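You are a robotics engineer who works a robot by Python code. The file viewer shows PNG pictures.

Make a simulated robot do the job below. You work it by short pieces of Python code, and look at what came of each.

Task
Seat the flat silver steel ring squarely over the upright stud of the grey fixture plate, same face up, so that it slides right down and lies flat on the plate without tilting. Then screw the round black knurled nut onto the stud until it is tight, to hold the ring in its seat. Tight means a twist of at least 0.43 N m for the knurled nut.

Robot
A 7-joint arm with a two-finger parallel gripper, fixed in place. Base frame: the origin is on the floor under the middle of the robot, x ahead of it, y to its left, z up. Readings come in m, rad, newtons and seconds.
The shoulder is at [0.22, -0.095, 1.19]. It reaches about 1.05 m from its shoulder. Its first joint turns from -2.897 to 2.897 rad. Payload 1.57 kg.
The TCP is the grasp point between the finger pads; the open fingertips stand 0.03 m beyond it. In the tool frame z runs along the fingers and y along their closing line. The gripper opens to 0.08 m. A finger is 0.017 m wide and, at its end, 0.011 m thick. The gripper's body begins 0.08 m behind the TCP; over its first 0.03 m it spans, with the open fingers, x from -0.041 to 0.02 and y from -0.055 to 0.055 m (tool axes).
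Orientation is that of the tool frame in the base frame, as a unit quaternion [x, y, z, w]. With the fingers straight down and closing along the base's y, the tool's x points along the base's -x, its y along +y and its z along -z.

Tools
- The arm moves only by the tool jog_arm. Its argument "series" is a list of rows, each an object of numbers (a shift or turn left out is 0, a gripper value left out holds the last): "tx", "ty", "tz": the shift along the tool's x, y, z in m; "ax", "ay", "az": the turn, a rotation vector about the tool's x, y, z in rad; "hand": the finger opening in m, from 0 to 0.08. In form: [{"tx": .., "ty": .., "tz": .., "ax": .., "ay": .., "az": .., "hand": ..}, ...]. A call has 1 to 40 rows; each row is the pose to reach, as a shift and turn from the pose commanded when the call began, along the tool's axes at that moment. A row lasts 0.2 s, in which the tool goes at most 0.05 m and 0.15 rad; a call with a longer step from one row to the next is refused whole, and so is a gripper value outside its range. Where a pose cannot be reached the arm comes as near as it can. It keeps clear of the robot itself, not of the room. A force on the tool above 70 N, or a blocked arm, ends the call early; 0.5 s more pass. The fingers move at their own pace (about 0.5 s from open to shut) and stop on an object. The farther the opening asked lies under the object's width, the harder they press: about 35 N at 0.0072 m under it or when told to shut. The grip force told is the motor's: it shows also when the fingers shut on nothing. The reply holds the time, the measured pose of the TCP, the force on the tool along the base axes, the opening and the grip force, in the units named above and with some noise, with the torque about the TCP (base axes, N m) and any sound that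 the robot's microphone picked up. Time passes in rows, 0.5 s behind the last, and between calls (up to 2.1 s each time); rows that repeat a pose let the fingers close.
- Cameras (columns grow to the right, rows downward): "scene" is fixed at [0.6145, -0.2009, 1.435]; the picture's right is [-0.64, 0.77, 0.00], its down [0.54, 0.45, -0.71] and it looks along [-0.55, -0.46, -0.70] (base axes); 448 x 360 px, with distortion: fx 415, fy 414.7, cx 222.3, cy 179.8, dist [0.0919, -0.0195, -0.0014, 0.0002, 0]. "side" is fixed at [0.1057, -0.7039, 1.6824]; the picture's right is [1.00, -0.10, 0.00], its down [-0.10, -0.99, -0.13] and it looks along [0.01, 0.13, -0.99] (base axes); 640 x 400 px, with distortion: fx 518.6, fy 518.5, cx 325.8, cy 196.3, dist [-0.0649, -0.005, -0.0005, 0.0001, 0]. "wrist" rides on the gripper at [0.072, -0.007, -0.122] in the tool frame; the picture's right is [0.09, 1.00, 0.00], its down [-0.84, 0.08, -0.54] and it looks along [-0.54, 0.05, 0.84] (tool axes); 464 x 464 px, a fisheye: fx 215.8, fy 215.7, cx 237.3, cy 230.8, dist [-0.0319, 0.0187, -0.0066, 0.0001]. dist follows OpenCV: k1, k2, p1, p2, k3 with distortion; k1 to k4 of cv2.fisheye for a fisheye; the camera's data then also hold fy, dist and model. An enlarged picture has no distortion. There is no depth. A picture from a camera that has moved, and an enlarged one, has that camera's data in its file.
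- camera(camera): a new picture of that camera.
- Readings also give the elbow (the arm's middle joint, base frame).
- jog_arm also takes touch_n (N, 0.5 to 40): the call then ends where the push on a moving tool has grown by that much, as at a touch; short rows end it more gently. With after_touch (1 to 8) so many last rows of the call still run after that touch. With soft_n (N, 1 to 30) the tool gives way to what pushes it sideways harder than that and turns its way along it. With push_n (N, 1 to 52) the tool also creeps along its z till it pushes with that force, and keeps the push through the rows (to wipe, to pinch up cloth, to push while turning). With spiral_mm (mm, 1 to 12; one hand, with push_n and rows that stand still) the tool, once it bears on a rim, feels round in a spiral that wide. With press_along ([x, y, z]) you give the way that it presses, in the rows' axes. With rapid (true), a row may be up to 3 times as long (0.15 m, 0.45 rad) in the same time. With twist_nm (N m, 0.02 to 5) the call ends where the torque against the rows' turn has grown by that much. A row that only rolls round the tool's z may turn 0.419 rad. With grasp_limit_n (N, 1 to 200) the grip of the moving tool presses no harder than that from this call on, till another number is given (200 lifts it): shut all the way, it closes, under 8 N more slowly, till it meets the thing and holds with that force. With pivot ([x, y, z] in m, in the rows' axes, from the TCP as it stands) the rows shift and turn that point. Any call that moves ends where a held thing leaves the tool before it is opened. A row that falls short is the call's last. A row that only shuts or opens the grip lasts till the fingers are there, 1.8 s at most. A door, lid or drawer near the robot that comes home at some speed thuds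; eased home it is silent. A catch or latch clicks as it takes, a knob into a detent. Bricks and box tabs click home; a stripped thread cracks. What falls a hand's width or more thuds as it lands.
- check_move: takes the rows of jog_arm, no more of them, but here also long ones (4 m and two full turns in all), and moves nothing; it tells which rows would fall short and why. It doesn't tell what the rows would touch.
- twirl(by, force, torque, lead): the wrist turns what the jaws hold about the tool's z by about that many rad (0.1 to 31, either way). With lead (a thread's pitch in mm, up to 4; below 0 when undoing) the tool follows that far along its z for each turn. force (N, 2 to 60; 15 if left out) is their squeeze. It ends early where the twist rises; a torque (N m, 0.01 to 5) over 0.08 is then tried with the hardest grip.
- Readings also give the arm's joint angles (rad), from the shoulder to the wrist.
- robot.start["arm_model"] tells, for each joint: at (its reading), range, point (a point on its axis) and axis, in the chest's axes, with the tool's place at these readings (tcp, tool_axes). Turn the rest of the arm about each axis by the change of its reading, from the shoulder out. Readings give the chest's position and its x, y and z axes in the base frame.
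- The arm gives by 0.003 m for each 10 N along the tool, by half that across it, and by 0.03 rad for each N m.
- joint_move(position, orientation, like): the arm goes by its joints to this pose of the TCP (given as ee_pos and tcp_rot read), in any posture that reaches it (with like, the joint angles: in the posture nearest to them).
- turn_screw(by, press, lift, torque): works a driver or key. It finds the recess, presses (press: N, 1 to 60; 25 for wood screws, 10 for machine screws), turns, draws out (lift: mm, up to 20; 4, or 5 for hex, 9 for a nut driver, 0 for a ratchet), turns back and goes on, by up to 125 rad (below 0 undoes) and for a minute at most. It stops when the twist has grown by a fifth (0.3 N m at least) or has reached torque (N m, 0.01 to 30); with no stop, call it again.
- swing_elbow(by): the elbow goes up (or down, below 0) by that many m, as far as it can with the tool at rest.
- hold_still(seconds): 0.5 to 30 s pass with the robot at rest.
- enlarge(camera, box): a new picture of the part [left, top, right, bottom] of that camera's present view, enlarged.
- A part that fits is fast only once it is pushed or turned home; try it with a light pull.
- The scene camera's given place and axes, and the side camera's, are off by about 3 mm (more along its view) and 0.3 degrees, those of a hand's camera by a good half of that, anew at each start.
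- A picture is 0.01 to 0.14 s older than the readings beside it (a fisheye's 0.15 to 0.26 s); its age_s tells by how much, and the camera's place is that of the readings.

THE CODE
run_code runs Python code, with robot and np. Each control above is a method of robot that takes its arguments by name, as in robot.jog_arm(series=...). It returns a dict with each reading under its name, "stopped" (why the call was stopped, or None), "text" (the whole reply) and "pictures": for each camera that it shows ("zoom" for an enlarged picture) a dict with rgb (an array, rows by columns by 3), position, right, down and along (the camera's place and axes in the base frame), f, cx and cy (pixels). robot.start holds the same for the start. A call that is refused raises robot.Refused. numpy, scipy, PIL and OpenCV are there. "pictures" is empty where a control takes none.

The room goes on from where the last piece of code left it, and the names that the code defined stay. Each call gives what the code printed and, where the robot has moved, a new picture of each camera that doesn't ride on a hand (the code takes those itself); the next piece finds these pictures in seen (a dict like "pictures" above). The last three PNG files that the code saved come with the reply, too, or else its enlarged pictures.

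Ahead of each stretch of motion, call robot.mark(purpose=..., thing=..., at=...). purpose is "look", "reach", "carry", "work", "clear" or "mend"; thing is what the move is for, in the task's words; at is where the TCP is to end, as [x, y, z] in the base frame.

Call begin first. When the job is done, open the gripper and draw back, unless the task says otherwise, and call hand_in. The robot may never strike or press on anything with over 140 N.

Request:
begin()

```text
The code runs in /workdir/runs/start0.
t: 0.0
ee_pos: [-0.2048, -0.4056, 0.9614]
tcp_rot: [-0.001, 1.0, 0.0, -0.001]
wrist_force: [-0.8, 0.2, -0.3]
torque: [-0.02, 0.02, 0.02]
opening: 0.0799
grasp_force: 0.2
joint angles: [1.66, 1.237, -1.286, 1.958, 0.949, 1.412, 2.351]
elbow: [0.1478, -0.5026, 1.3222]
chest position: [0.2206, -0.0012, 1.1891]
chest axes: [[1.0, 0.0004, -0.0004], [-0.0004, 1.0, 0.0017], [0.0004, -0.0017, 1.0]]
at 0 s; pictures: scene, side
```

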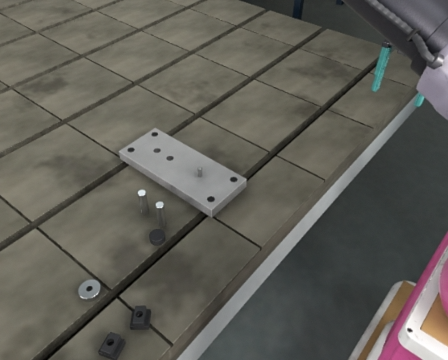

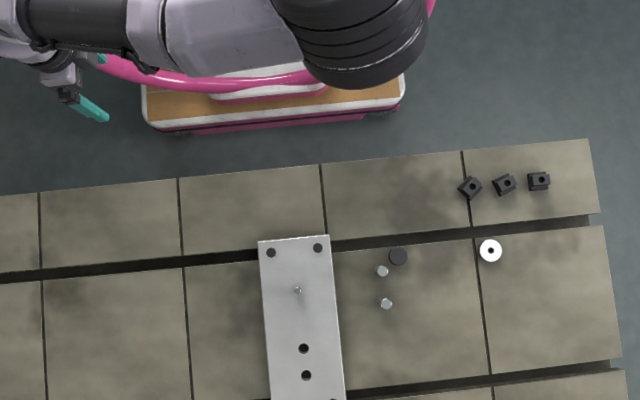

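```python
import numpy as np, cv2
from PIL import Image
print(robot.start.keys())
print(robot.start['arm_model'])
for k,p in robot.start['pictures'].items():
    print(k,{a:b for a,b in p.items() if a!='rgb'})
z1=robot.enlarge(camera='scene',box=[110,140,260,260])
z2=robot.enlarge(camera='side',box=[350,220,520,330])
z3=robot.enlarge(camera='scene',box=[60,255,130,315])
print({a:b for a,b in z1['pictures']['zoom'].items() if a!='rgb'}, z1['pictures']['zoom']['rgb'].shape)
```

```text
dict_keys(['stopped', 'text', 't', 'ee_pos', 'tcp_rot', 'wrist_force', 'torque', 'opening', 'grasp_force', 'joint angles', 'elbow', 'chest position', 'chest axes', 'pictures', 'arm_model'])
{'at': [1.65998, 1.23831, -1.28631, 1.95826, 0.95016, 1.41162, 2.35078], 'range': [[-2.86234, 2.86234], [-1.46608, 2.05949], [-2.56563, 2.56563], [0.03491, 2.56563], [-2.86234, 2.86234], [-2.86234, 2.86234], [-3.00197, 3.00197]], 'point': [[-0.0004, -0.0932, -0.1493], [-0.0004, -0.093, 0.0007], [-0.0114, -0.2156, 0.0435], [-0.0762, -0.5021, 0.1325], [-0.2003, -0.4944, 0.0951], [-0.4258, -0.4028, -0.0018], [-0.4258, -0.403, -0.0718]], 'axis': [[0.0004, -0.0017, -1.0], [0.996, -0.089, 0.0005], [-0.0843, -0.9409, 0.328], [0.252, -0.3386, -0.9066], [-0.8608, 0.3497, -0.3699], [-0.6152, -0.611, -0.4983], [-0.0002, -0.0028, -1.0]], 'slides': [False, False, False, False, False, False, False], 'tcp': [-0.4259, -0.4034, -0.2268], 'tool_axes': [[-1.0, -0.001, 0.0002], [-0.001, 1.0, -0.0028], [-0.0002, -0.0028, -1.0]]}
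scene {'position': array([ 0.6145, -0.2009,  1.435 ]), 'right': array([-0.6382,  0.7699,  0.    ]), 'down': array([ 0.5383,  0.4461, -0.715 ]), 'along': array([-0.5505, -0.4563, -0.6991]), 'f': 415.0, 'cx': 222.3, 'cy': 179.8, 'fy': 414.7, 'dist': array([ 0.0919, -0.0195, -0.0014,  0.0002,  0.    ]), 'model': 'radial', 'age_s': 0.108}
wrist {'position': array([-0.2774, -0.4134,  1.0837]), 'right': array([-9.230e-02,  9.957e-01,  1.000e-04]), 'down': array([0.8371, 0.0775, 0.5415]), 'along': array([ 0.5391,  0.0501, -0.8408]), 'f': 215.8, 'cx': 237.3, 'cy': 230.8, 'fy': 215.7, 'dist': array([-0.0319,  0.0187, -0.0066,  0.0001]), 'model': 'fisheye', 'age_s': 0.249}
side {'position': array([ 0.1057, -0.7039,  1.6824]), 'right': array([ 0.9951, -0.0993,  0.    ]), 'down': array([-0.0984, -0.9861, -0.1336]), 'along': array([ 0.0133,  0.1329, -0.991 ]), 'f': 518.6, 'cx': 325.8, 'cy': 196.3, 'fy': 518.5, 'dist': array([-0.0649, -0.005 , -0.0005,  0.0001,  0.    ]), 'model': 'radial', 'age_s': 0.083}
{'position': array([ 0.6145, -0.2009,  1.435 ]), 'right': array([-0.6382,  0.7699,  0.    ]), 'down': array([ 0.5383,  0.4461, -0.715 ]), 'along': array([-0.5505, -0.4563, -0.6991]), 'f': 1242.5, 'cx': 334.5, 'cy': 118.9, 'age_s': 0.108} (358, 448, 3)
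at 0 s; pictures: 002_zoom.png, 003_zoom.png, 004_zoom.png
```

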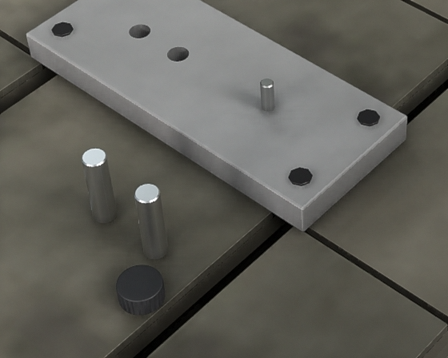

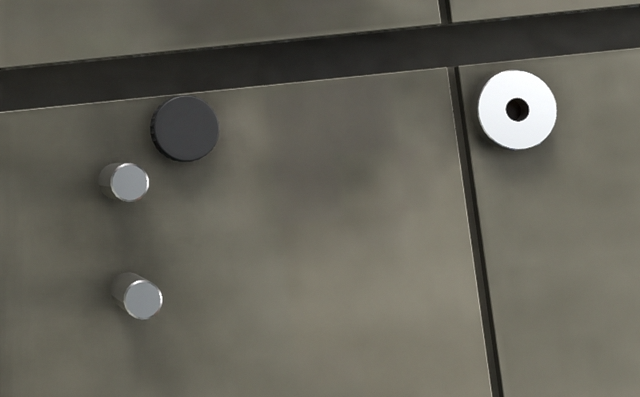

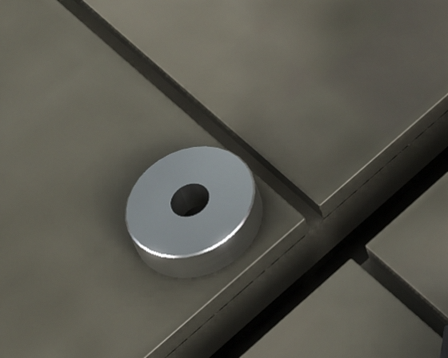

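```python
def zoom(cam,box,name=None):
    p=robot.enlarge(camera=cam,box=box)['pictures']['zoom']
    if name: Image.fromarray(p['rgb']).save(name)
    return p
Z={}
Z['stud_sc']=zoom('scene',[170,148,230,196])
Z['stud_si']=zoom('side',[258,265,338,315])
Z['nut_sc']=zoom('scene',[127,212,187,260])
Z['nut_si']=zoom('side',[358,232,438,282])
Z['ring_sc']=zoom('scene',[60,265,120,313])
Z['ring_si']=zoom('side',[450,225,530,275])
for k,p in Z.items(): print(k,p['rgb'].shape,p['f'],p['cx'],p['cy'])
for n in ['stud','nut','ring']:
    a=Z[n+'_sc']['rgb'];b=Z[n+'_si']['rgb']
    im=np.zeros((max(a.shape[0],b.shape[0]),a.shape[1]+b.shape[1],3),np.uint8)
    im[:a.shape[0],:a.shape[1]]=a; im[:b.shape[0],a.shape[1]:]=b
    Image.fromarray(im).save(n+'.png')
```

```text
stud_sc (358, 448, 3) 3099.0 390.2 237.4
stud_si (397, 640, 3) 4075.0 539.4 -540.7
nut_sc (358, 448, 3) 3109.4 710.8 -240.8
nut_si (397, 640, 3) 4082.0 -250.7 -281.5
ring_sc (358, 448, 3) 3125.0 1205.6 -633.1
ring_si (397, 640, 3) 4040.3 -970.9 -224.5
at 0 s; pictures: stud.png, nut.png, ring.png
```

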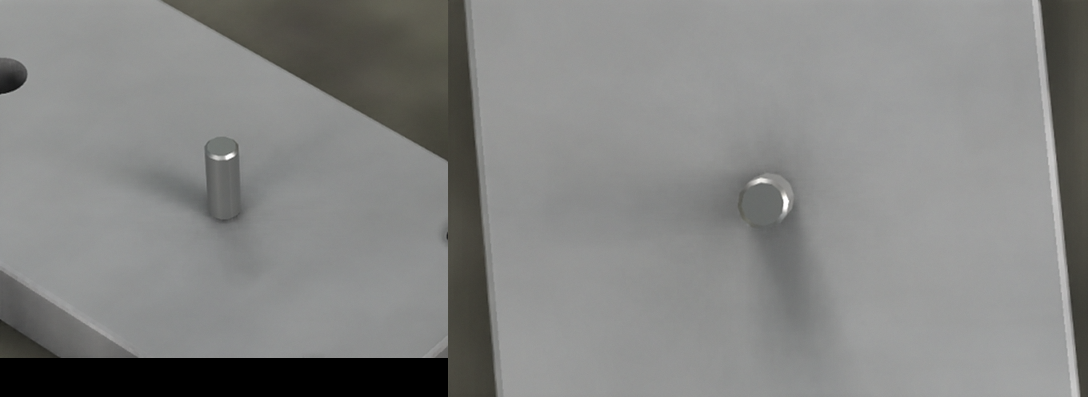

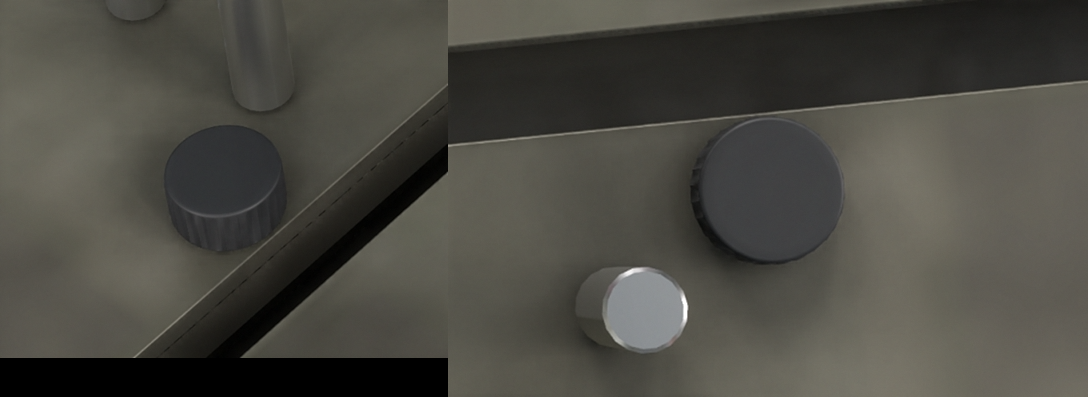

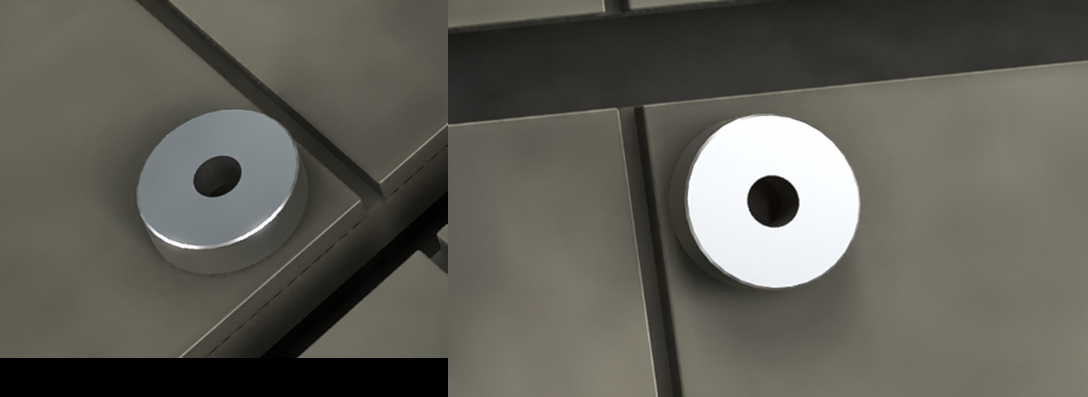

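```python
from scipy.spatial.transform import Rotation as Rot
def ray(p,u,v):
    if 'model' in p and p.get('dist') is not None:
        K=np.array([[p['f'],0,p['cx']],[0,p['fy'],p['cy']],[0,0,1]])
        pt=np.array([[[u,v]]],float)
        if p['model']=='fisheye': x,y=cv2.fisheye.undistortPoints(pt,K,np.array(p['dist']))[0,0]
        else: x,y=cv2.undistortPoints(pt,K,np.array(p['dist']))[0,0]
    else: x,y=(u-p['cx'])/p['f'],(v-p['cy'])/p['f']
    d=x*np.array(p['right'])+y*np.array(p['down'])+np.array(p['along'])
    return np.array(p['position']),d/np.linalg.norm(d)
def proj(p,P):
    P=np.atleast_2d(P)-p['position']
    C=np.stack([P@p['right'],P@p['down'],P@p['along']],1)
    if 'model' in p and p.get('dist') is not None:
        K=np.array([[p['f'],0,p['cx']],[0,p['fy'],p['cy']],[0,0,1]])
        if p['model']=='fisheye': return cv2.fisheye.projectPoints(C[None],np.zeros(3),np.zeros(3),K,np.array(p['dist']))[0][0]
        return cv2.projectPoints(C,np.zeros(3),np.zeros(3),K,np.array(p['dist']))[0][:,0]
    return np.stack([C[:,0]/C[:,2]*p['f']+p['cx'],C[:,1]/C[:,2]*p['f']+p['cy']],1)
def tri(*rays):
    A=np.zeros((3,3));b=np.zeros(3)
    for o,d in rays:
        M=np.eye(3)-np.outer(d,d);A+=M;b+=M@o
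    P=np.linalg.solve(A,b)
    return P,[np.linalg.norm(np.cross(P-o,d)) for o,d in rays]
def onz(r,z):
    o,d=r; return o+d*(z-o[2])/d[2]
np.set_printoptions(precision=4,suppress=True,linewidth=150)
pts={'stud':((222,146),(762-448,204)),'nut':((224,170),(771-448,190)),'ring':((217,176.5),(773-448,201.5))}
for k,(a,b) in pts.items():
    print(k,tri(ray(Z[k+'_sc'],*a),ray(Z[k+'_si'],*b)))
zz1=z1['pictures']['zoom'];zz2=z2['pictures']['zoom']
print('pin1',tri(ray(zz1,147.5,193),ray(zz2,129.5,182)))
print('pin2',tri(ray(zz1,94,157),ray(zz2,143,299)))
S=robot.start['pictures']
print('plate corner',tri(ray(zz1,304,208),ray(S['side'],329,235)))
print('plate corner',tri(ray(zz1,407,117),ray(S['side'],258,241)))
Image.fromarray(S['wrist']['rgb']).resize((928,928)).save('w.png')
```

```text
stud (array([ 0.049 , -0.744 ,  0.7143]), [np.float64(0.00038544107098812714), np.float64(0.00038544107098815425)])
nut (array([ 0.2487, -0.6992,  0.6708]), [np.float64(0.0005838476068347125), np.float64(0.0005838476068347899)])
ring (array([ 0.4321, -0.7076,  0.6668]), [np.float64(0.001115790427301287), np.float64(0.0011157904273013813)])
pin1 (array([ 0.2088, -0.724 ,  0.7232]), [np.float64(0.0005805331614546562), np.float64(0.0005805331614547932)])
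pin2 (array([ 0.2091, -0.7838,  0.7238]), [np.float64(0.0008566638943102501), np.float64(0.0008566638943103182)])
plate corner (array([ 0.1176, -0.6451,  0.6832]), [np.float64(0.000300010854473076), np.float64(0.00030001085447315767)])
plate corner (array([-0.0189, -0.6438,  0.6842]), [np.float64(0.0004887193014218171), np.float64(0.0004887193014221447)])
at 0 s; pictures: w.png
```

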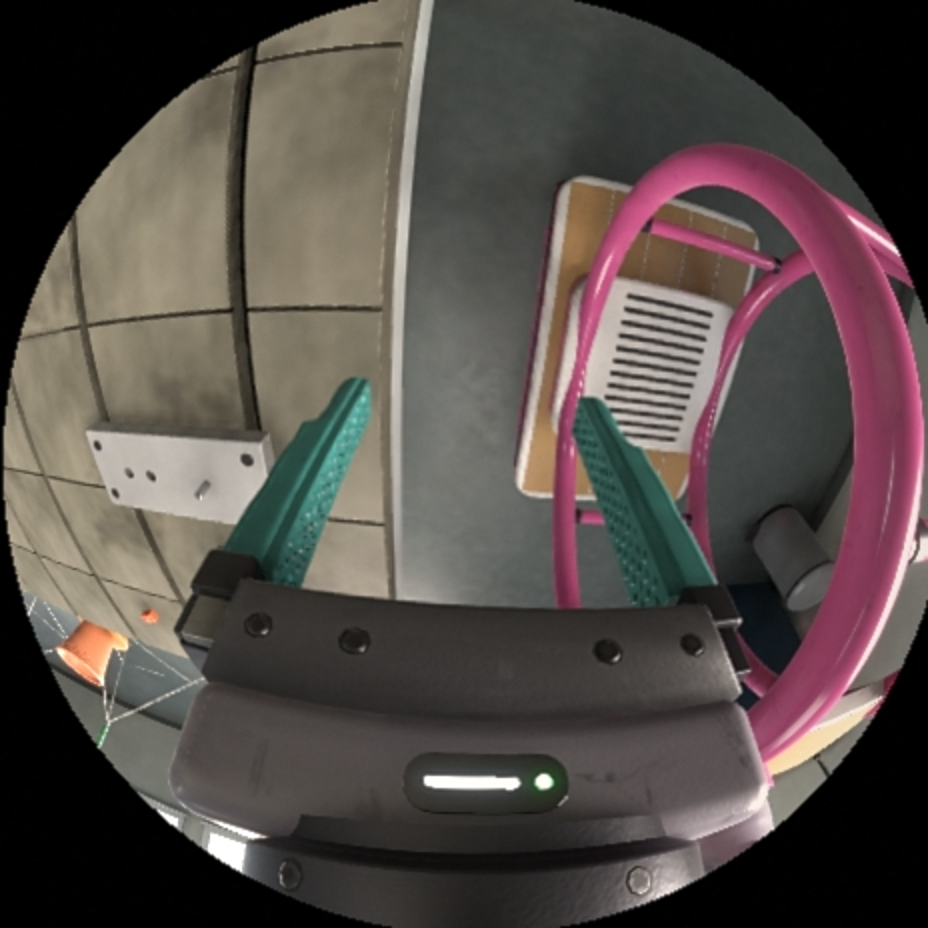

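```python
def circ(c,r,n=90,ax=None):
    t=np.linspace(0,2*np.pi,n)
    P=np.stack([r*np.cos(t),r*np.sin(t),0*t],1)
    if ax is not None: P=P@ax.T
    return np.array(c)+P
def overlay(p,curves,s=2,crop=None,gain=1.0):
    im=cv2.resize(np.clip(p['rgb']*gain,0,255).astype(np.uint8),None,fx=s,fy=s,interpolation=cv2.INTER_CUBIC)
    cols=[(255,0,0),(0,255,0),(0,128,255),(255,255,0),(255,0,255),(0,255,255)]
    for i,c in enumerate(curves):
        uv=(proj(p,c)+0.5)*s-0.5
        for q in uv:
            if np.all(np.abs(q)<1e4): cv2.circle(im,(int(round(q[0])),int(round(q[1]))),1,cols[i%6],-1)
    return im
ring=np.array([0.4321,-0.7076,0.6668]);nut=np.array([0.2487,-0.6992,0.6708]);stud=np.array([0.049,-0.744,0.7143])
r_=onz(ray(Z['ring_sc'],217,176.5),ring[2]); n_=onz(ray(Z['nut_sc'],224,170),nut[2]); s_=onz(ray(Z['stud_sc'],222,146),stud[2])
dz=lambda d:np.array([0,0,d])
Image.fromarray(overlay(Z['ring_sc'],[circ(r_,0.0218),circ(r_-dz(0.012),0.0218),circ(r_,0.0065)],gain=1.5)).save('a.png')
Image.fromarray(overlay(Z['nut_sc'],[circ(n_,0.018),circ(n_-dz(0.017),0.018)],gain=1.8)).save('b.png')
Image.fromarray(overlay(Z['stud_sc'],[circ(s_,0.005,30),circ(s_-dz(0.030),0.006,30)])).save('c.png')
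```

```text
at 0 s; pictures: a.png, b.png, c.png
```

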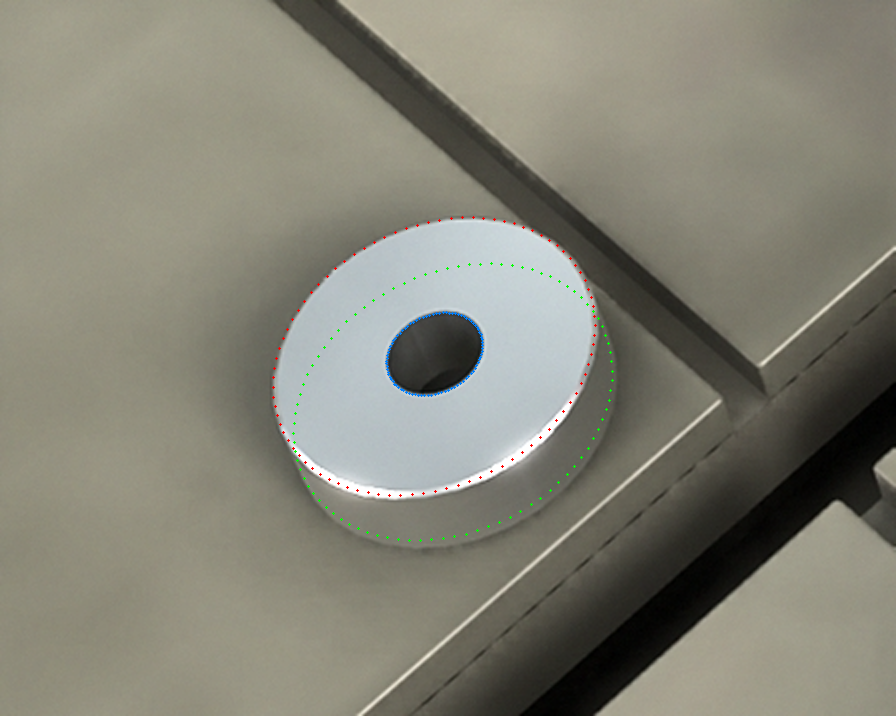

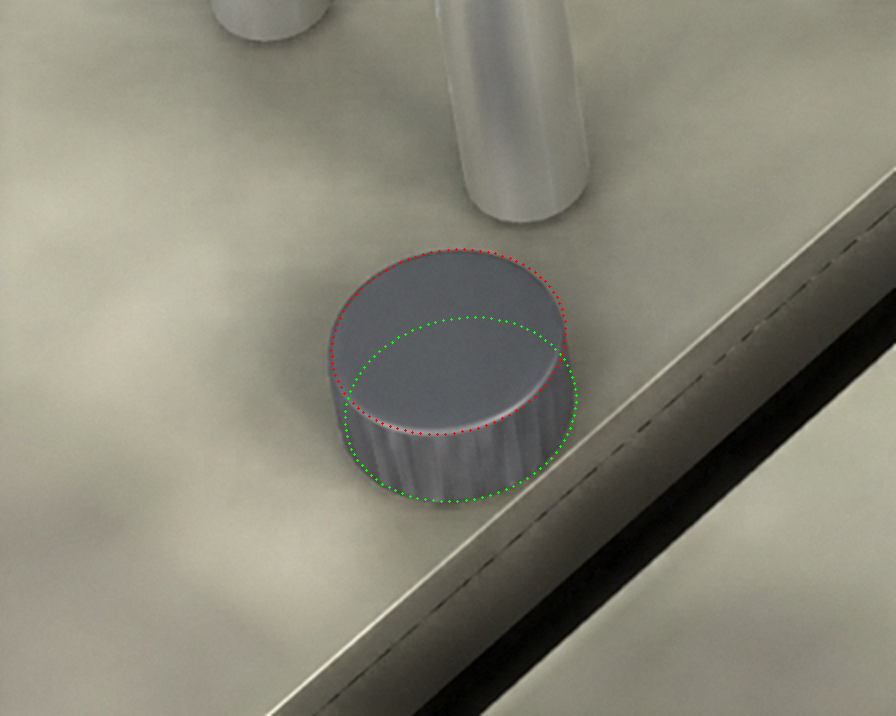

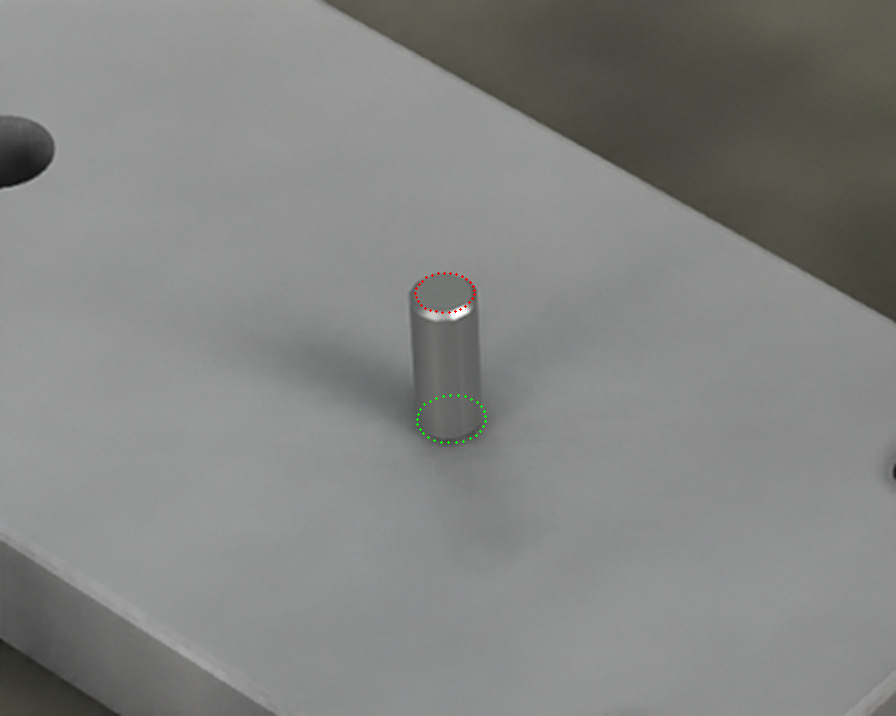

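```python
R0=np.array([[-1,0,0],[0,1,0],[0,0,-1.]])
def Ryaw(d): return Rot.from_euler('z',d,degrees=True).as_matrix()@R0
def pose(r): return np.array(r['ee_pos']),Rot.from_quat(r['tcp_rot']).as_matrix()
def rows_from(p0,Ra,poses,hands=None):
    rows=[]
    for i,(p,R) in enumerate(poses):
        t=Ra.T@(p-p0); a=Rot.from_matrix(Ra.T@R).as_rotvec()
        row=dict(tx=float(t[0]),ty=float(t[1]),tz=float(t[2]),ax=float(a[0]),ay=float(a[1]),az=float(a[2]))
        if hands is not None and hands[i] is not None: row['hand']=float(hands[i])
        rows.append(row)
    return rows
def slerp(Ra,Rb,s): return Ra@Rot.from_rotvec(s*Rot.from_matrix(Ra.T@Rb).as_rotvec()).as_matrix()
def bez(ctrl,n=400):
    from scipy.special import comb
    ctrl=np.array(ctrl);k=len(ctrl)-1;t=np.linspace(0,1,n)[:,None]
    return sum(comb(k,i)*t**i*(1-t)**(k-i)*ctrl[i] for i in range(k+1))
def along_path(P,Ra,Rb,step=0.04,nmin=3):
    L=np.r_[0,np.cumsum(np.linalg.norm(np.diff(P,axis=0),axis=1))]
    ang=np.linalg.norm(Rot.from_matrix(Ra.T@Rb).as_rotvec())
    n=int(max(nmin,np.ceil(L[-1]*np.pi/2/step),np.ceil(ang*np.pi/2/0.13)))
    out=[]
    for i in range(1,n+1):
        s=(1-np.cos(np.pi*i/n))/2
        out.append((np.array([np.interp(s*L[-1],L,P[:,j]) for j in range(3)]),slerp(Ra,Rb,s)))
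    return out
def show(r):
    print(r['text'])
p0,Ra=pose(robot.start)
YAW=35
goal=np.array([ring[0],ring[1],0.735])
path=along_path(bez([p0,[0.0,-0.66,0.93],goal+dz(0.16),goal]),Ra,Ryaw(YAW),step=0.046)
hands=[0.08]*(len(path)-6)+[0.066]*6
rows=rows_from(p0,Ra,path,hands)
print(len(rows))
print(robot.check_move(series=rows)['text'])
```

```text
28
would fall short: row 23, 24, 25, 26, 27, 28 (row 23: joint 2, 7 at its end (1 is at the shoulder); short by 0.01 m and 0.0 rad; another posture of the arm reaches the last pose)
at 0 s; pictures: scene, side
```

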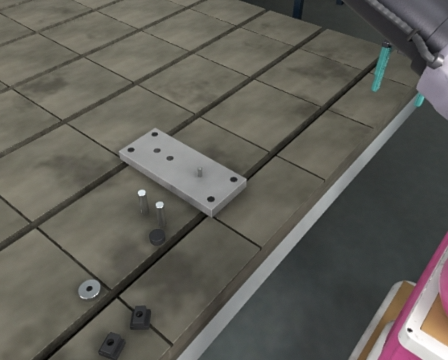

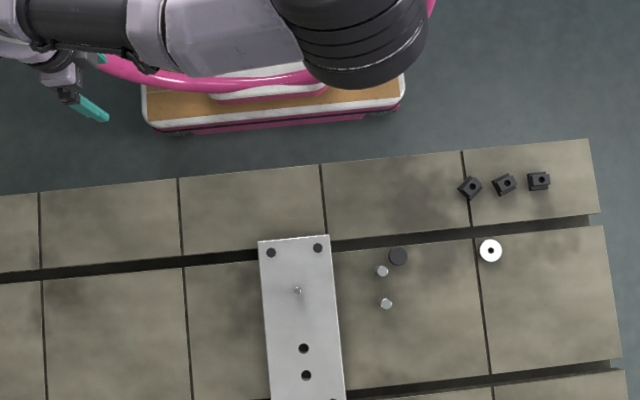

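```python
AM=robot.start['arm_model'];CP=np.array(robot.start['chest position']);CA=np.array(robot.start['chest axes']).T
def fk(q):
    p=np.array(AM['tcp']);R=np.array(AM['tool_axes']).T;e=np.array(AM['point'][3])
    for j in range(6,-1,-1):
        Q=Rot.from_rotvec(np.array(AM['axis'][j])*(q[j]-AM['at'][j])).as_matrix();c=np.array(AM['point'][j])
        p=Q@(p-c)+c;R=Q@R
        if j<3:e=Q@(e-c)+c
    return CP+CA@p,CA@R,CP+CA@e
def ik(q,p,R):
    q=np.array(q,float)
    for it in range(60):
        a,B,_=fk(q);err=np.r_[p-a,Rot.from_matrix(R@B.T).as_rotvec()]
        if np.linalg.norm(err)<1e-5:break
        J=np.zeros((6,7))
        for j in range(7):
            d=q.copy();d[j]+=1e-5;a2,B2,_=fk(d);J[:,j]=np.r_[a2-a,Rot.from_matrix(B2@B.T).as_rotvec()]/1e-5
        q+=np.linalg.pinv(J)@err*0.7
    return q
for Y in [60,90,125,160,215]:
    q=np.array(AM['at'])
    P=bez([p0,[0.0,-0.66,0.93],goal+dz(0.16),goal])
    pth=along_path(P,Ra,Ra,step=0.04)
    pth=[(p,Ryaw(Y*(i+1)/len(pth))) for i,(p,_) in enumerate(pth)]+[(goal-dz(0.05),Ryaw(Y))]
    for p,R in pth:q=ik(q,p,R)
    print(Y,q,fk(q)[2])
    pth+= [(goal+dz(0.05),Ryaw(Y)),(np.array([0.25,-0.72,0.79]),Ryaw(Y)),(stud+dz(0.05),Ryaw(Y)),(stud,Ryaw(Y))]
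    for p,R in pth[-4:]:q=ik(q,p,R)
    print('   stud',q)
    print(robot.check_move(series=rows_from(p0,Ra,pth))['text'])
```

```text
60 [ 0.6797  1.7108 -1.0438  1.2801  1.2282  1.207   2.9099] [ 0.5308 -0.39    1.1089]
   stud [ 1.2973  1.6724 -1.0611  1.2299  1.15    1.2434  2.359 ]
every row is in reach
90 [ 0.7201  1.6492 -0.9404  1.2802  1.1556  1.1073  2.4245] [ 0.523  -0.4031  1.1318]
   stud [ 1.3343  1.6137 -0.9568  1.2299  1.0735  1.1497  1.8779]
every row is in reach
125 [ 0.7774  1.5805 -0.8116  1.2803  1.0539  0.9892  1.8734] [ 0.5092 -0.4196  1.1576]
   stud [ 1.3885  1.5468 -0.8244  1.2299  0.965   1.0372  1.3326]
every row is in reach
160 [ 0.8458  1.5178 -0.6741  1.2803  0.9272  0.8726  1.3443] [ 0.4903 -0.4369  1.1811]
   stud [ 1.4556  1.4842 -0.6792  1.2298  0.8279  0.925   0.8107]
every row is in reach
215 [ 0.9692  1.4405 -0.4492  1.2801  0.6634  0.711   0.5689] [ 0.4524 -0.4632  1.2099]
   stud [ 1.5823  1.406  -0.4342  1.2295  0.5403  0.7704  0.0487]
would fall short: row 27 (row 27: joint 2, 7 at its end (1 is at the shoulder); short by 0.013 m and 3.718 rad; another posture of the arm reaches the last pose)
at 0 s; pictures: scene, side
```

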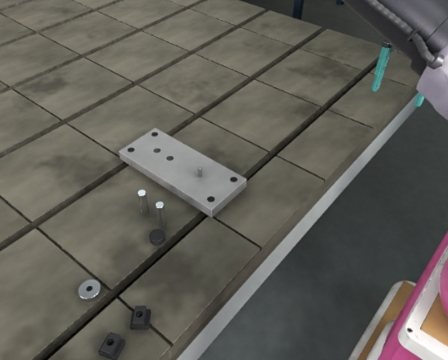

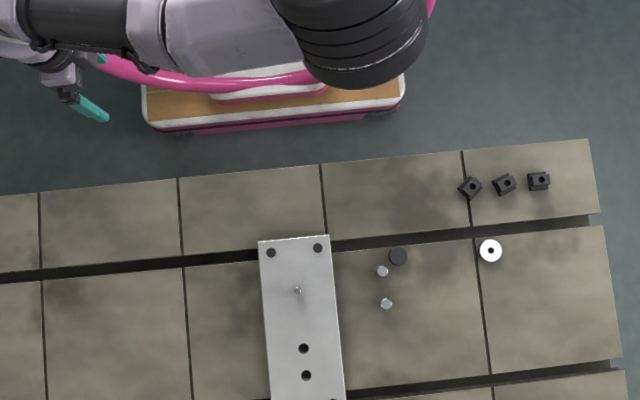

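```python
W0={}
W0['plate']=zoom('wrist',[40,190,140,290])
W0['tips']=zoom('wrist',[157,130,317,290])
W0['tipL']=zoom('wrist',[140,165,210,235])
W0['tipR']=zoom('wrist',[265,170,335,240])
W0['sc_tips']=zoom('scene',[360,40,448,112])
W0['si_tips']=zoom('side',[40,50,160,130])
W0['sc_plate']=zoom('scene',[110,110,255,226])
W0['si_plate']=zoom('side',[220,225,380,325])
def tipc(p,R,op,z=0.03):
    out=[]
    for s in (-1,1):
        c=np.array([[-.0085,s*op/2,z],[.0085,s*op/2,z],[.0085,s*(op/2+.011),z],[-.0085,s*(op/2+.011),z],[-.0085,s*op/2,z]])
        c=np.vstack([np.linspace(c[i],c[i+1],10) for i in range(4)])
        out.append(p+c@R.T)
    return out
Image.fromarray(overlay(W0['tips'],tipc(p0,Ra,0.08))).save('a.png')
Image.fromarray(overlay(W0['plate'],[circ(stud,0.005,20),circ(stud-dz(0.03),0.006,20)])).save('b.png')
Image.fromarray(overlay(W0['sc_tips'],tipc(p0,Ra,0.08))).save('c.png')
```

```text
at 0 s; pictures: a.png, b.png, c.png
```

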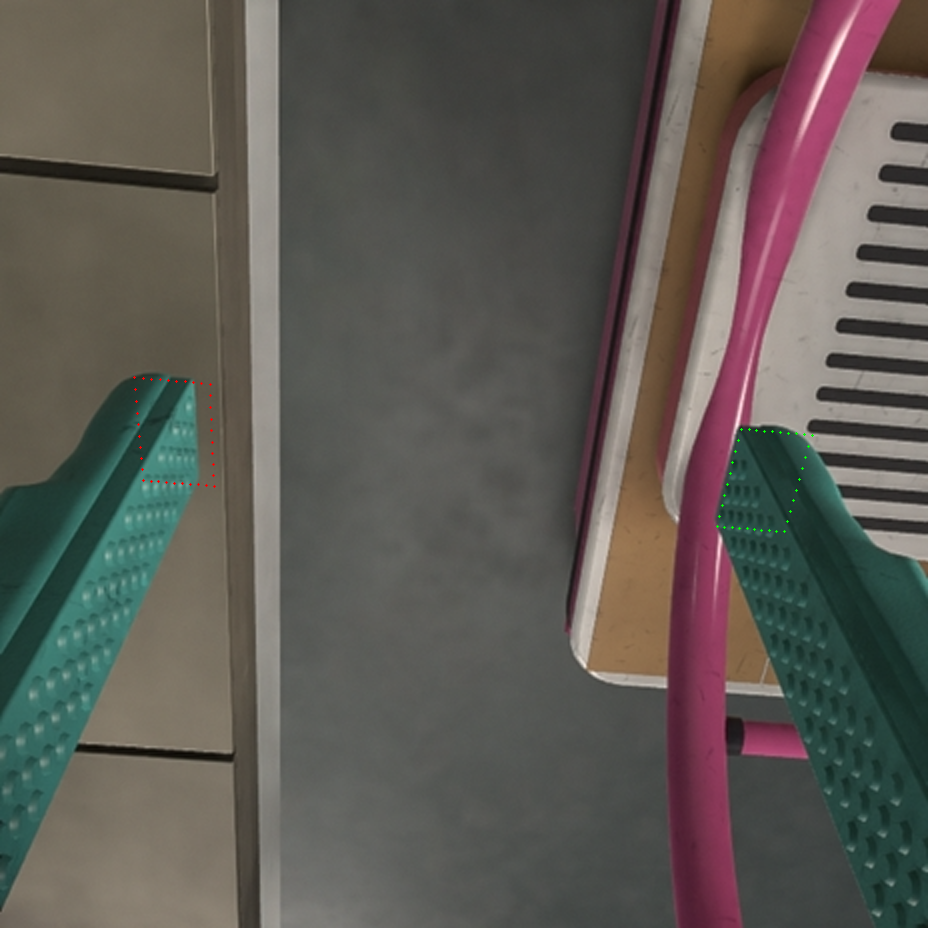

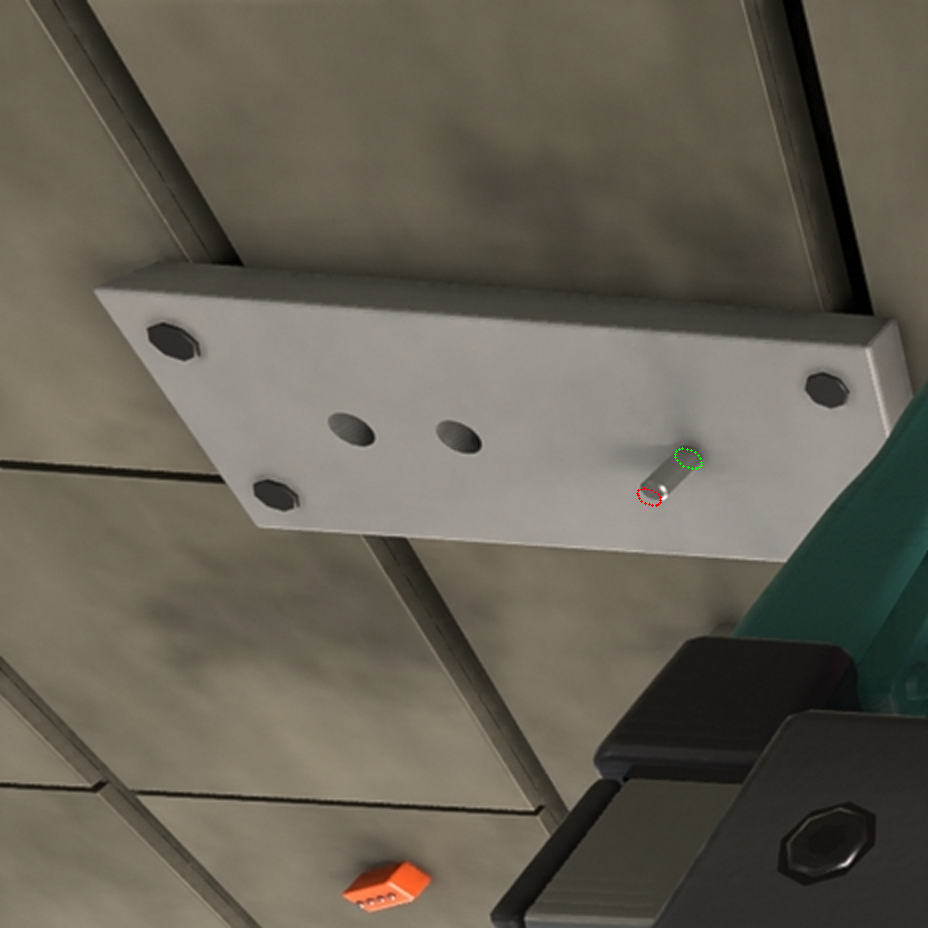

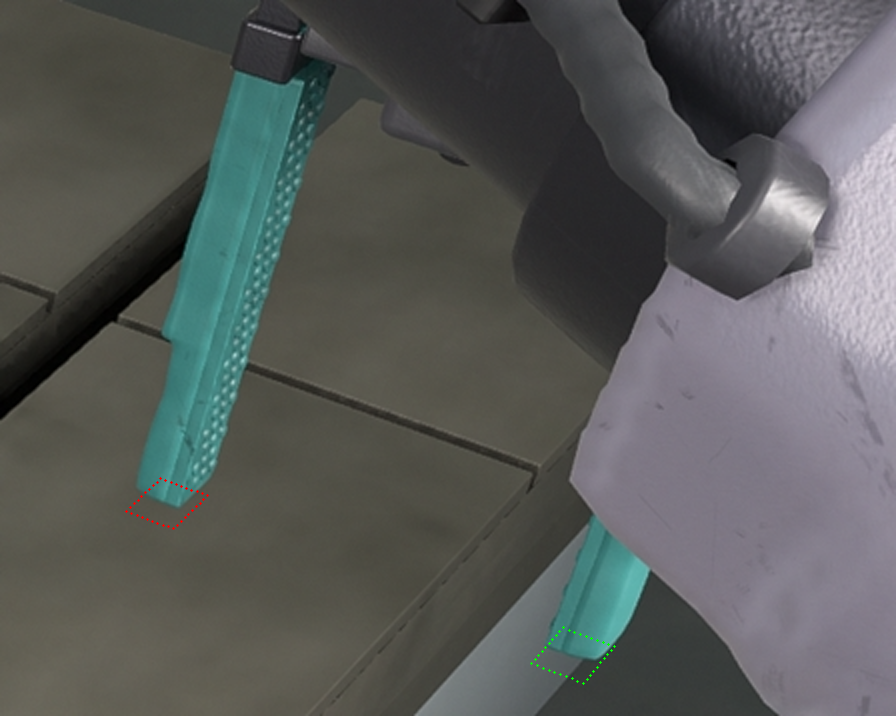

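```python
cmd=[p0.copy(),Ra.copy()]
LOG=[]
def go(poses,hands=None,**kw):
    rows=rows_from(cmd[0],cmd[1],poses,hands)
    r=robot.jog_arm(series=rows,**kw)
    cmd[0],cmd[1]=poses[-1][0].copy(),poses[-1][1].copy()
    LOG.append(r);print(r['text'])
    p,R=pose(r);print('err mm',(p-cmd[0])*1000,'rot',Rot.from_matrix(R@cmd[1].T).as_rotvec())
    return r
path=along_path(bez([p0,[0.0,-0.62,0.93],goal+dz(0.16),goal]),Ra,Ryaw(90),step=0.046)
hands=[None]*(len(path)-8)+[0.066]*8
print(robot.check_move(series=rows_from(p0,Ra,path,hands))['text'])
robot.mark(purpose='reach',thing='flat silver steel ring',at=[float(ring[0]),float(ring[1]),0.685])
r=go(path,hands)
w1=robot.camera(camera='wrist')['pictures']['wrist']
Image.fromarray(overlay(w1,[circ(ring,0.022,40),circ(nut,0.018,20),circ(stud,.005,8)])).save('a.png')
def wz(w,P,half):
    u,v=proj(w,P)[0]
    return zoom('wrist',[int(u-half),int(v-half),int(u-half)+2*half,int(v-half)+2*half])
W1={'ring':wz(w1,ring,40)}
Image.fromarray(overlay(W1['ring'],[circ(ring,0.022),circ(ring,0.0065,30),circ(ring-dz(.014),0.022)])).save('b.png')
```

```text
every row is in reach
t: 6.4
ee_pos: [0.4306, -0.7084, 0.7359]
tcp_rot: [-0.706, 0.708, -0.001, 0.0]
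wrist_force: [-0.4, 0.3, -0.2]
torque: [-0.03, -0.02, 0.01]
opening: 0.0661
grasp_force: 0.0
joint angles: [0.698, 1.548, -0.949, 1.375, 1.105, 1.134, 2.389]
elbow: [0.5323, -0.3974, 1.1776]
joints allow a turn about the tool's z of: [0.698, -6.283]
chest position: [0.2211, -0.0024, 1.1899]
chest axes: [[1.0, 0.0, -0.0009], [0.0, 1.0, 0.0019], [0.0009, -0.0019, 1.0]]
err mm [-1.5 -0.8  0.9] rot [-0.0014 -0.0014 -0.0028]
at 6 s; pictures: scene, side, a.png, b.png
```

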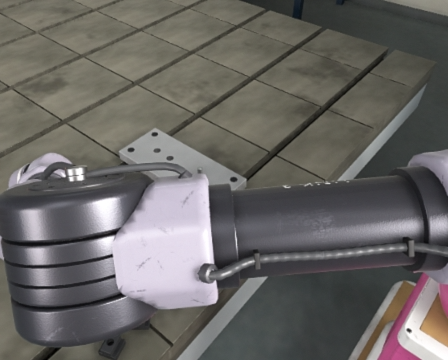

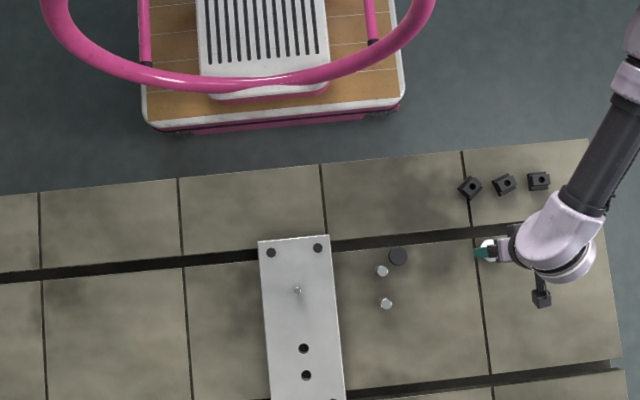

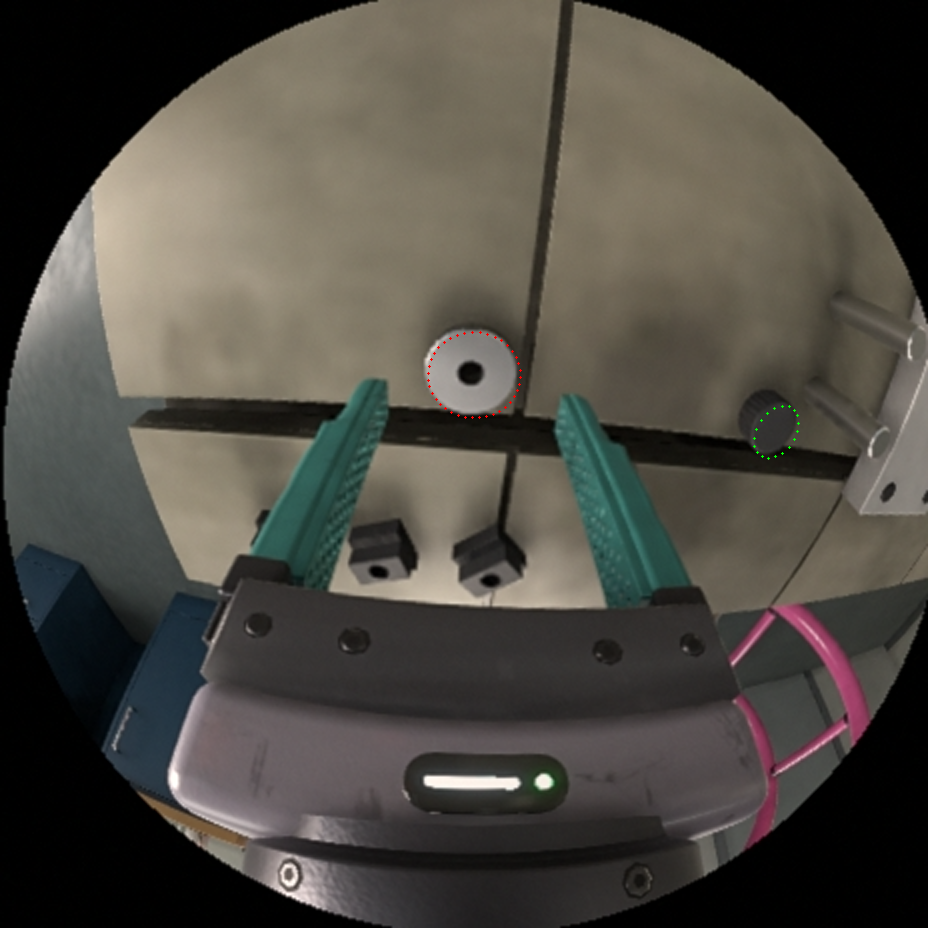

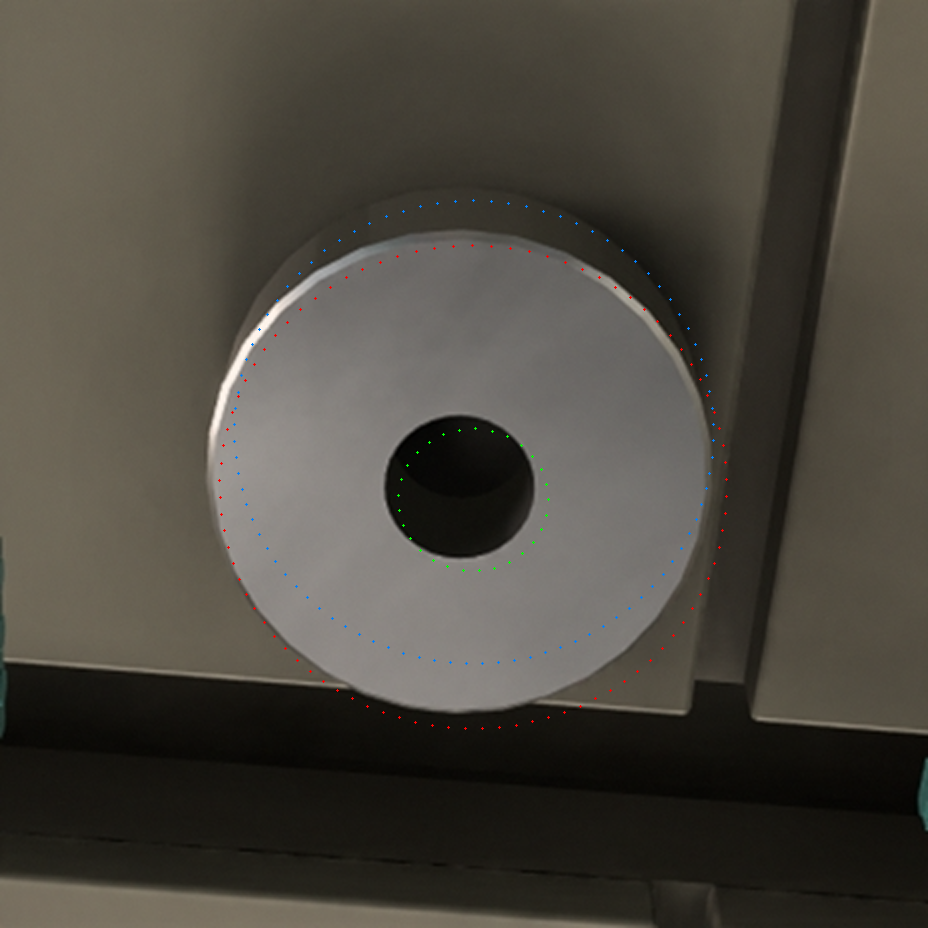

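```python
W1['tips']=zoom('wrist',[177,140,297,260])
W1['nutpins']=zoom('wrist',[354,150,464,260])
W1['side']=zoom('side',[450,225,530,275])
p1,R1=pose(r)
Image.fromarray(overlay(W1['tips'],tipc(p1,R1,0.0661))).save('a.png')
Image.fromarray(overlay(W1['nutpins'],[circ(nut,0.018,20),circ([0.2088,-0.724,0.7232],0.009,20),circ([0.2091,-0.7838,0.7238],0.009,20)])).save('b.png')
Image.fromarray(overlay(W1['side'],tipc(p1,R1,0.0661))).save('c.png')
for k in W1: print(k,W1[k]['position'],W1[k]['along'],W1[k]['f'])
print(robot.camera(camera='wrist')['text'])
```

```text
ring [ 0.4376 -0.7821  0.8589] [-0.0453  0.5377 -0.8419] 1162.0
tips [ 0.4376 -0.7821  0.8589] [-0.0453  0.5377 -0.8419] 756.0
nutpins [ 0.4376 -0.7821  0.8589] [-0.0453  0.5377 -0.8419] 194.5
side [ 0.1057 -0.7039  1.6824] [ 0.0133  0.1329 -0.991 ] 4040.3
taken
at 6 s; pictures: a.png, b.png, c.png
```

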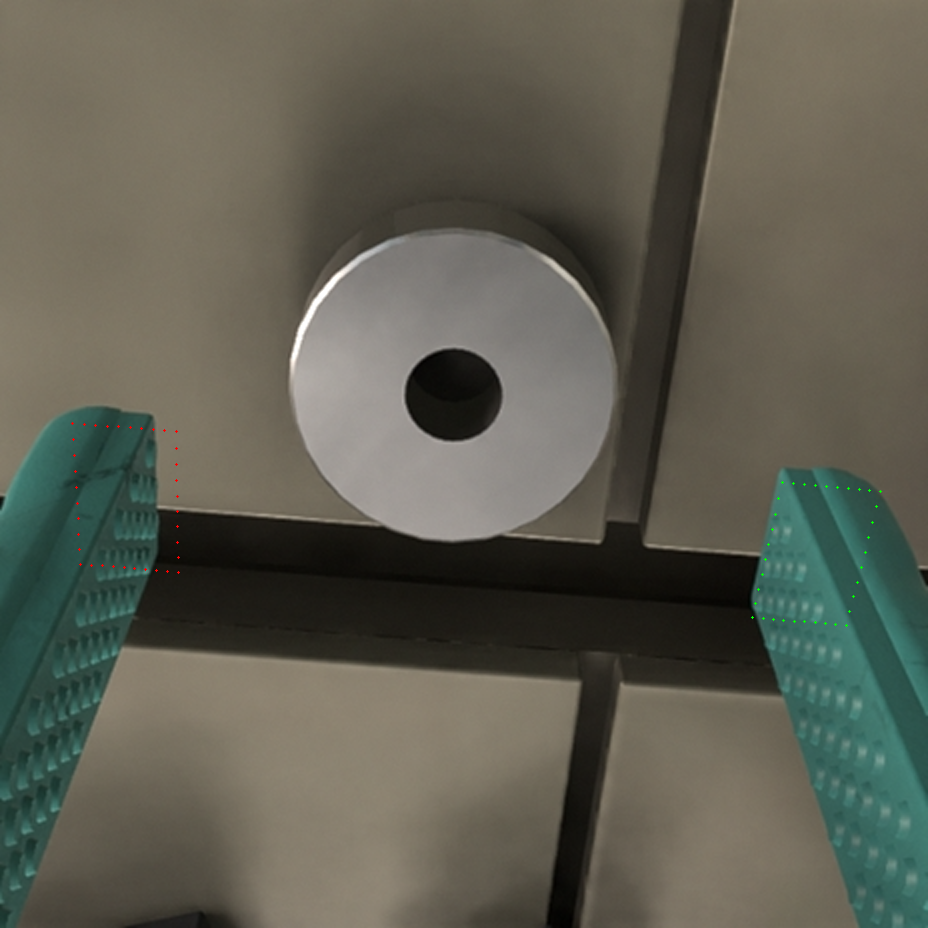

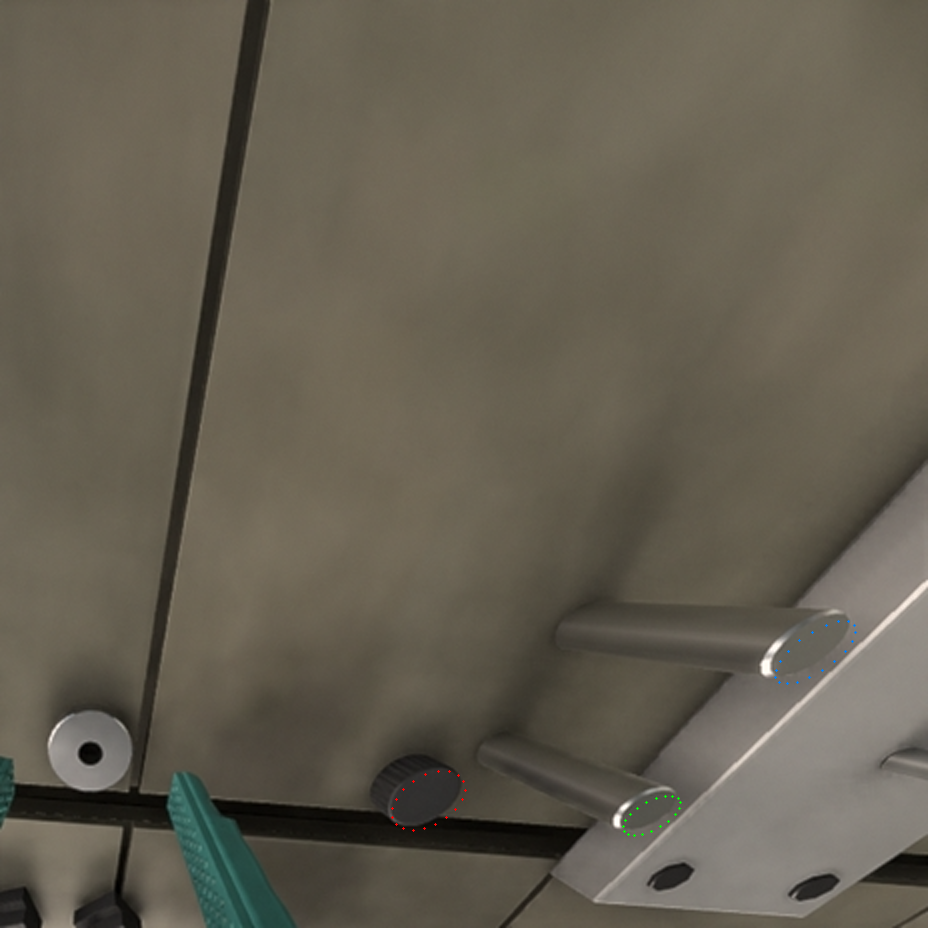

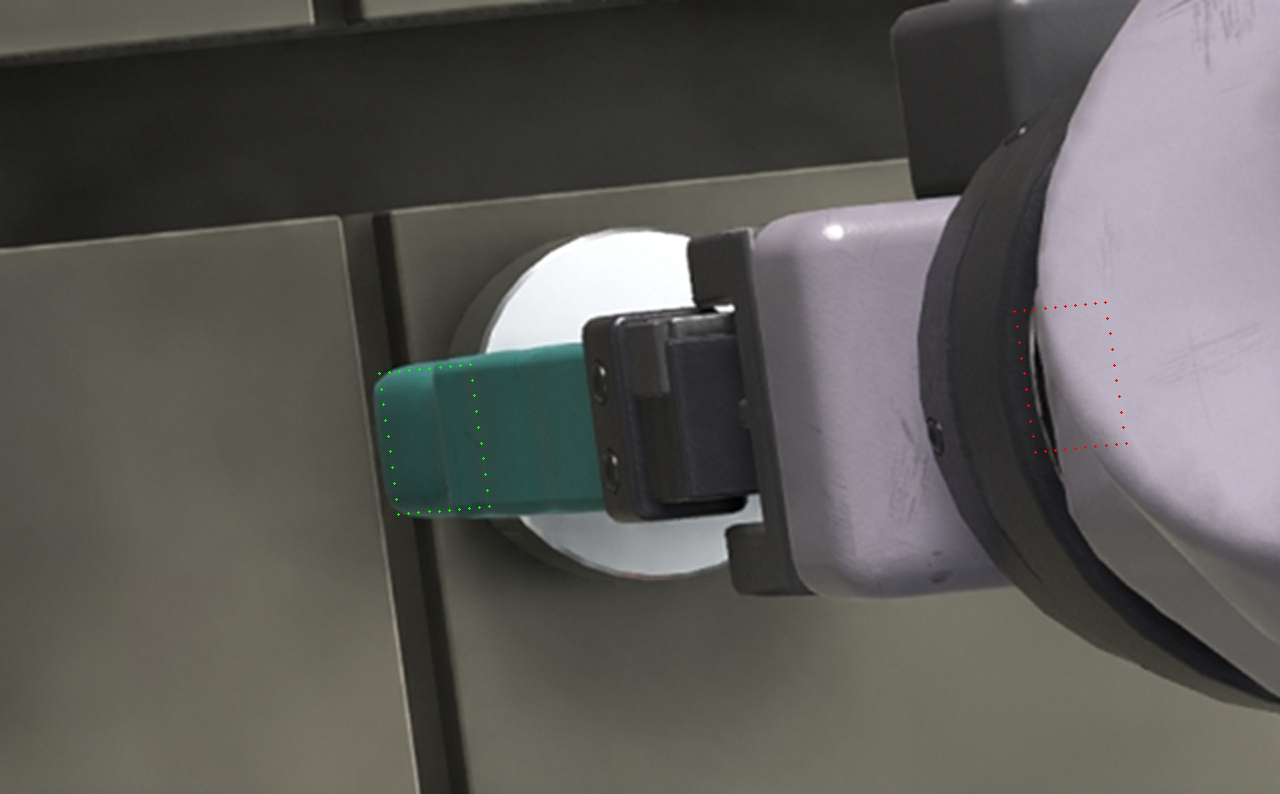

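```python
def line(p,R=None,step=0.02,nmin=3):
    return along_path(np.linspace(cmd[0],p,50),cmd[1],cmd[1] if R is None else R,step=step,nmin=nmin)
g=np.array([0.4333,-0.7066,0.6838])
robot.mark(purpose='reach',thing='flat silver steel ring',at=g.tolist())
r=go(line(g,step=0.02),touch_n=4)
print(r['stopped'])
c=robot.camera(camera='wrist');print(c.keys())
W2={'tips':zoom('wrist',[177,140,297,260])}
p2,R2=pose(r)
print(R2.T@(W2['tips']['position']-p2))
Image.fromarray(overlay(W2['tips'],tipc(p2,R2,0.0661)+[circ([p2[0],p2[1],ring[2]],0.022),circ([p2[0],p2[1],ring[2]],0.0065,30)])).save('a.png')
```

```text
t: 8.8
ee_pos: [0.431, -0.7075, 0.685]
tcp_rot: [-0.706, 0.708, -0.001, 0.0]
wrist_force: [-0.4, -0.5, 1.1]
torque: [0.01, 0.01, -0.01]
opening: 0.0661
grasp_force: 0.0
joint angles: [0.717, 1.639, -0.935, 1.297, 1.162, 1.1, 2.417]
elbow: [0.5258, -0.4031, 1.1349]
joints allow a turn about the tool's z of: [0.698, -6.283]
chest position: [0.2211, -0.0025, 1.1899]
chest axes: [[1.0, 0.0, -0.0009], [0.0, 1.0, 0.0019], [0.0009, -0.0019, 1.0]]
err mm [-2.3 -0.9  1.2] rot [-0.0014 -0.0014 -0.0028]
None
dict_keys(['stopped', 'text', 'taken', 'pictures'])
[ 0.0719 -0.007  -0.1236]
at 9 s; pictures: scene, side, a.png
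```

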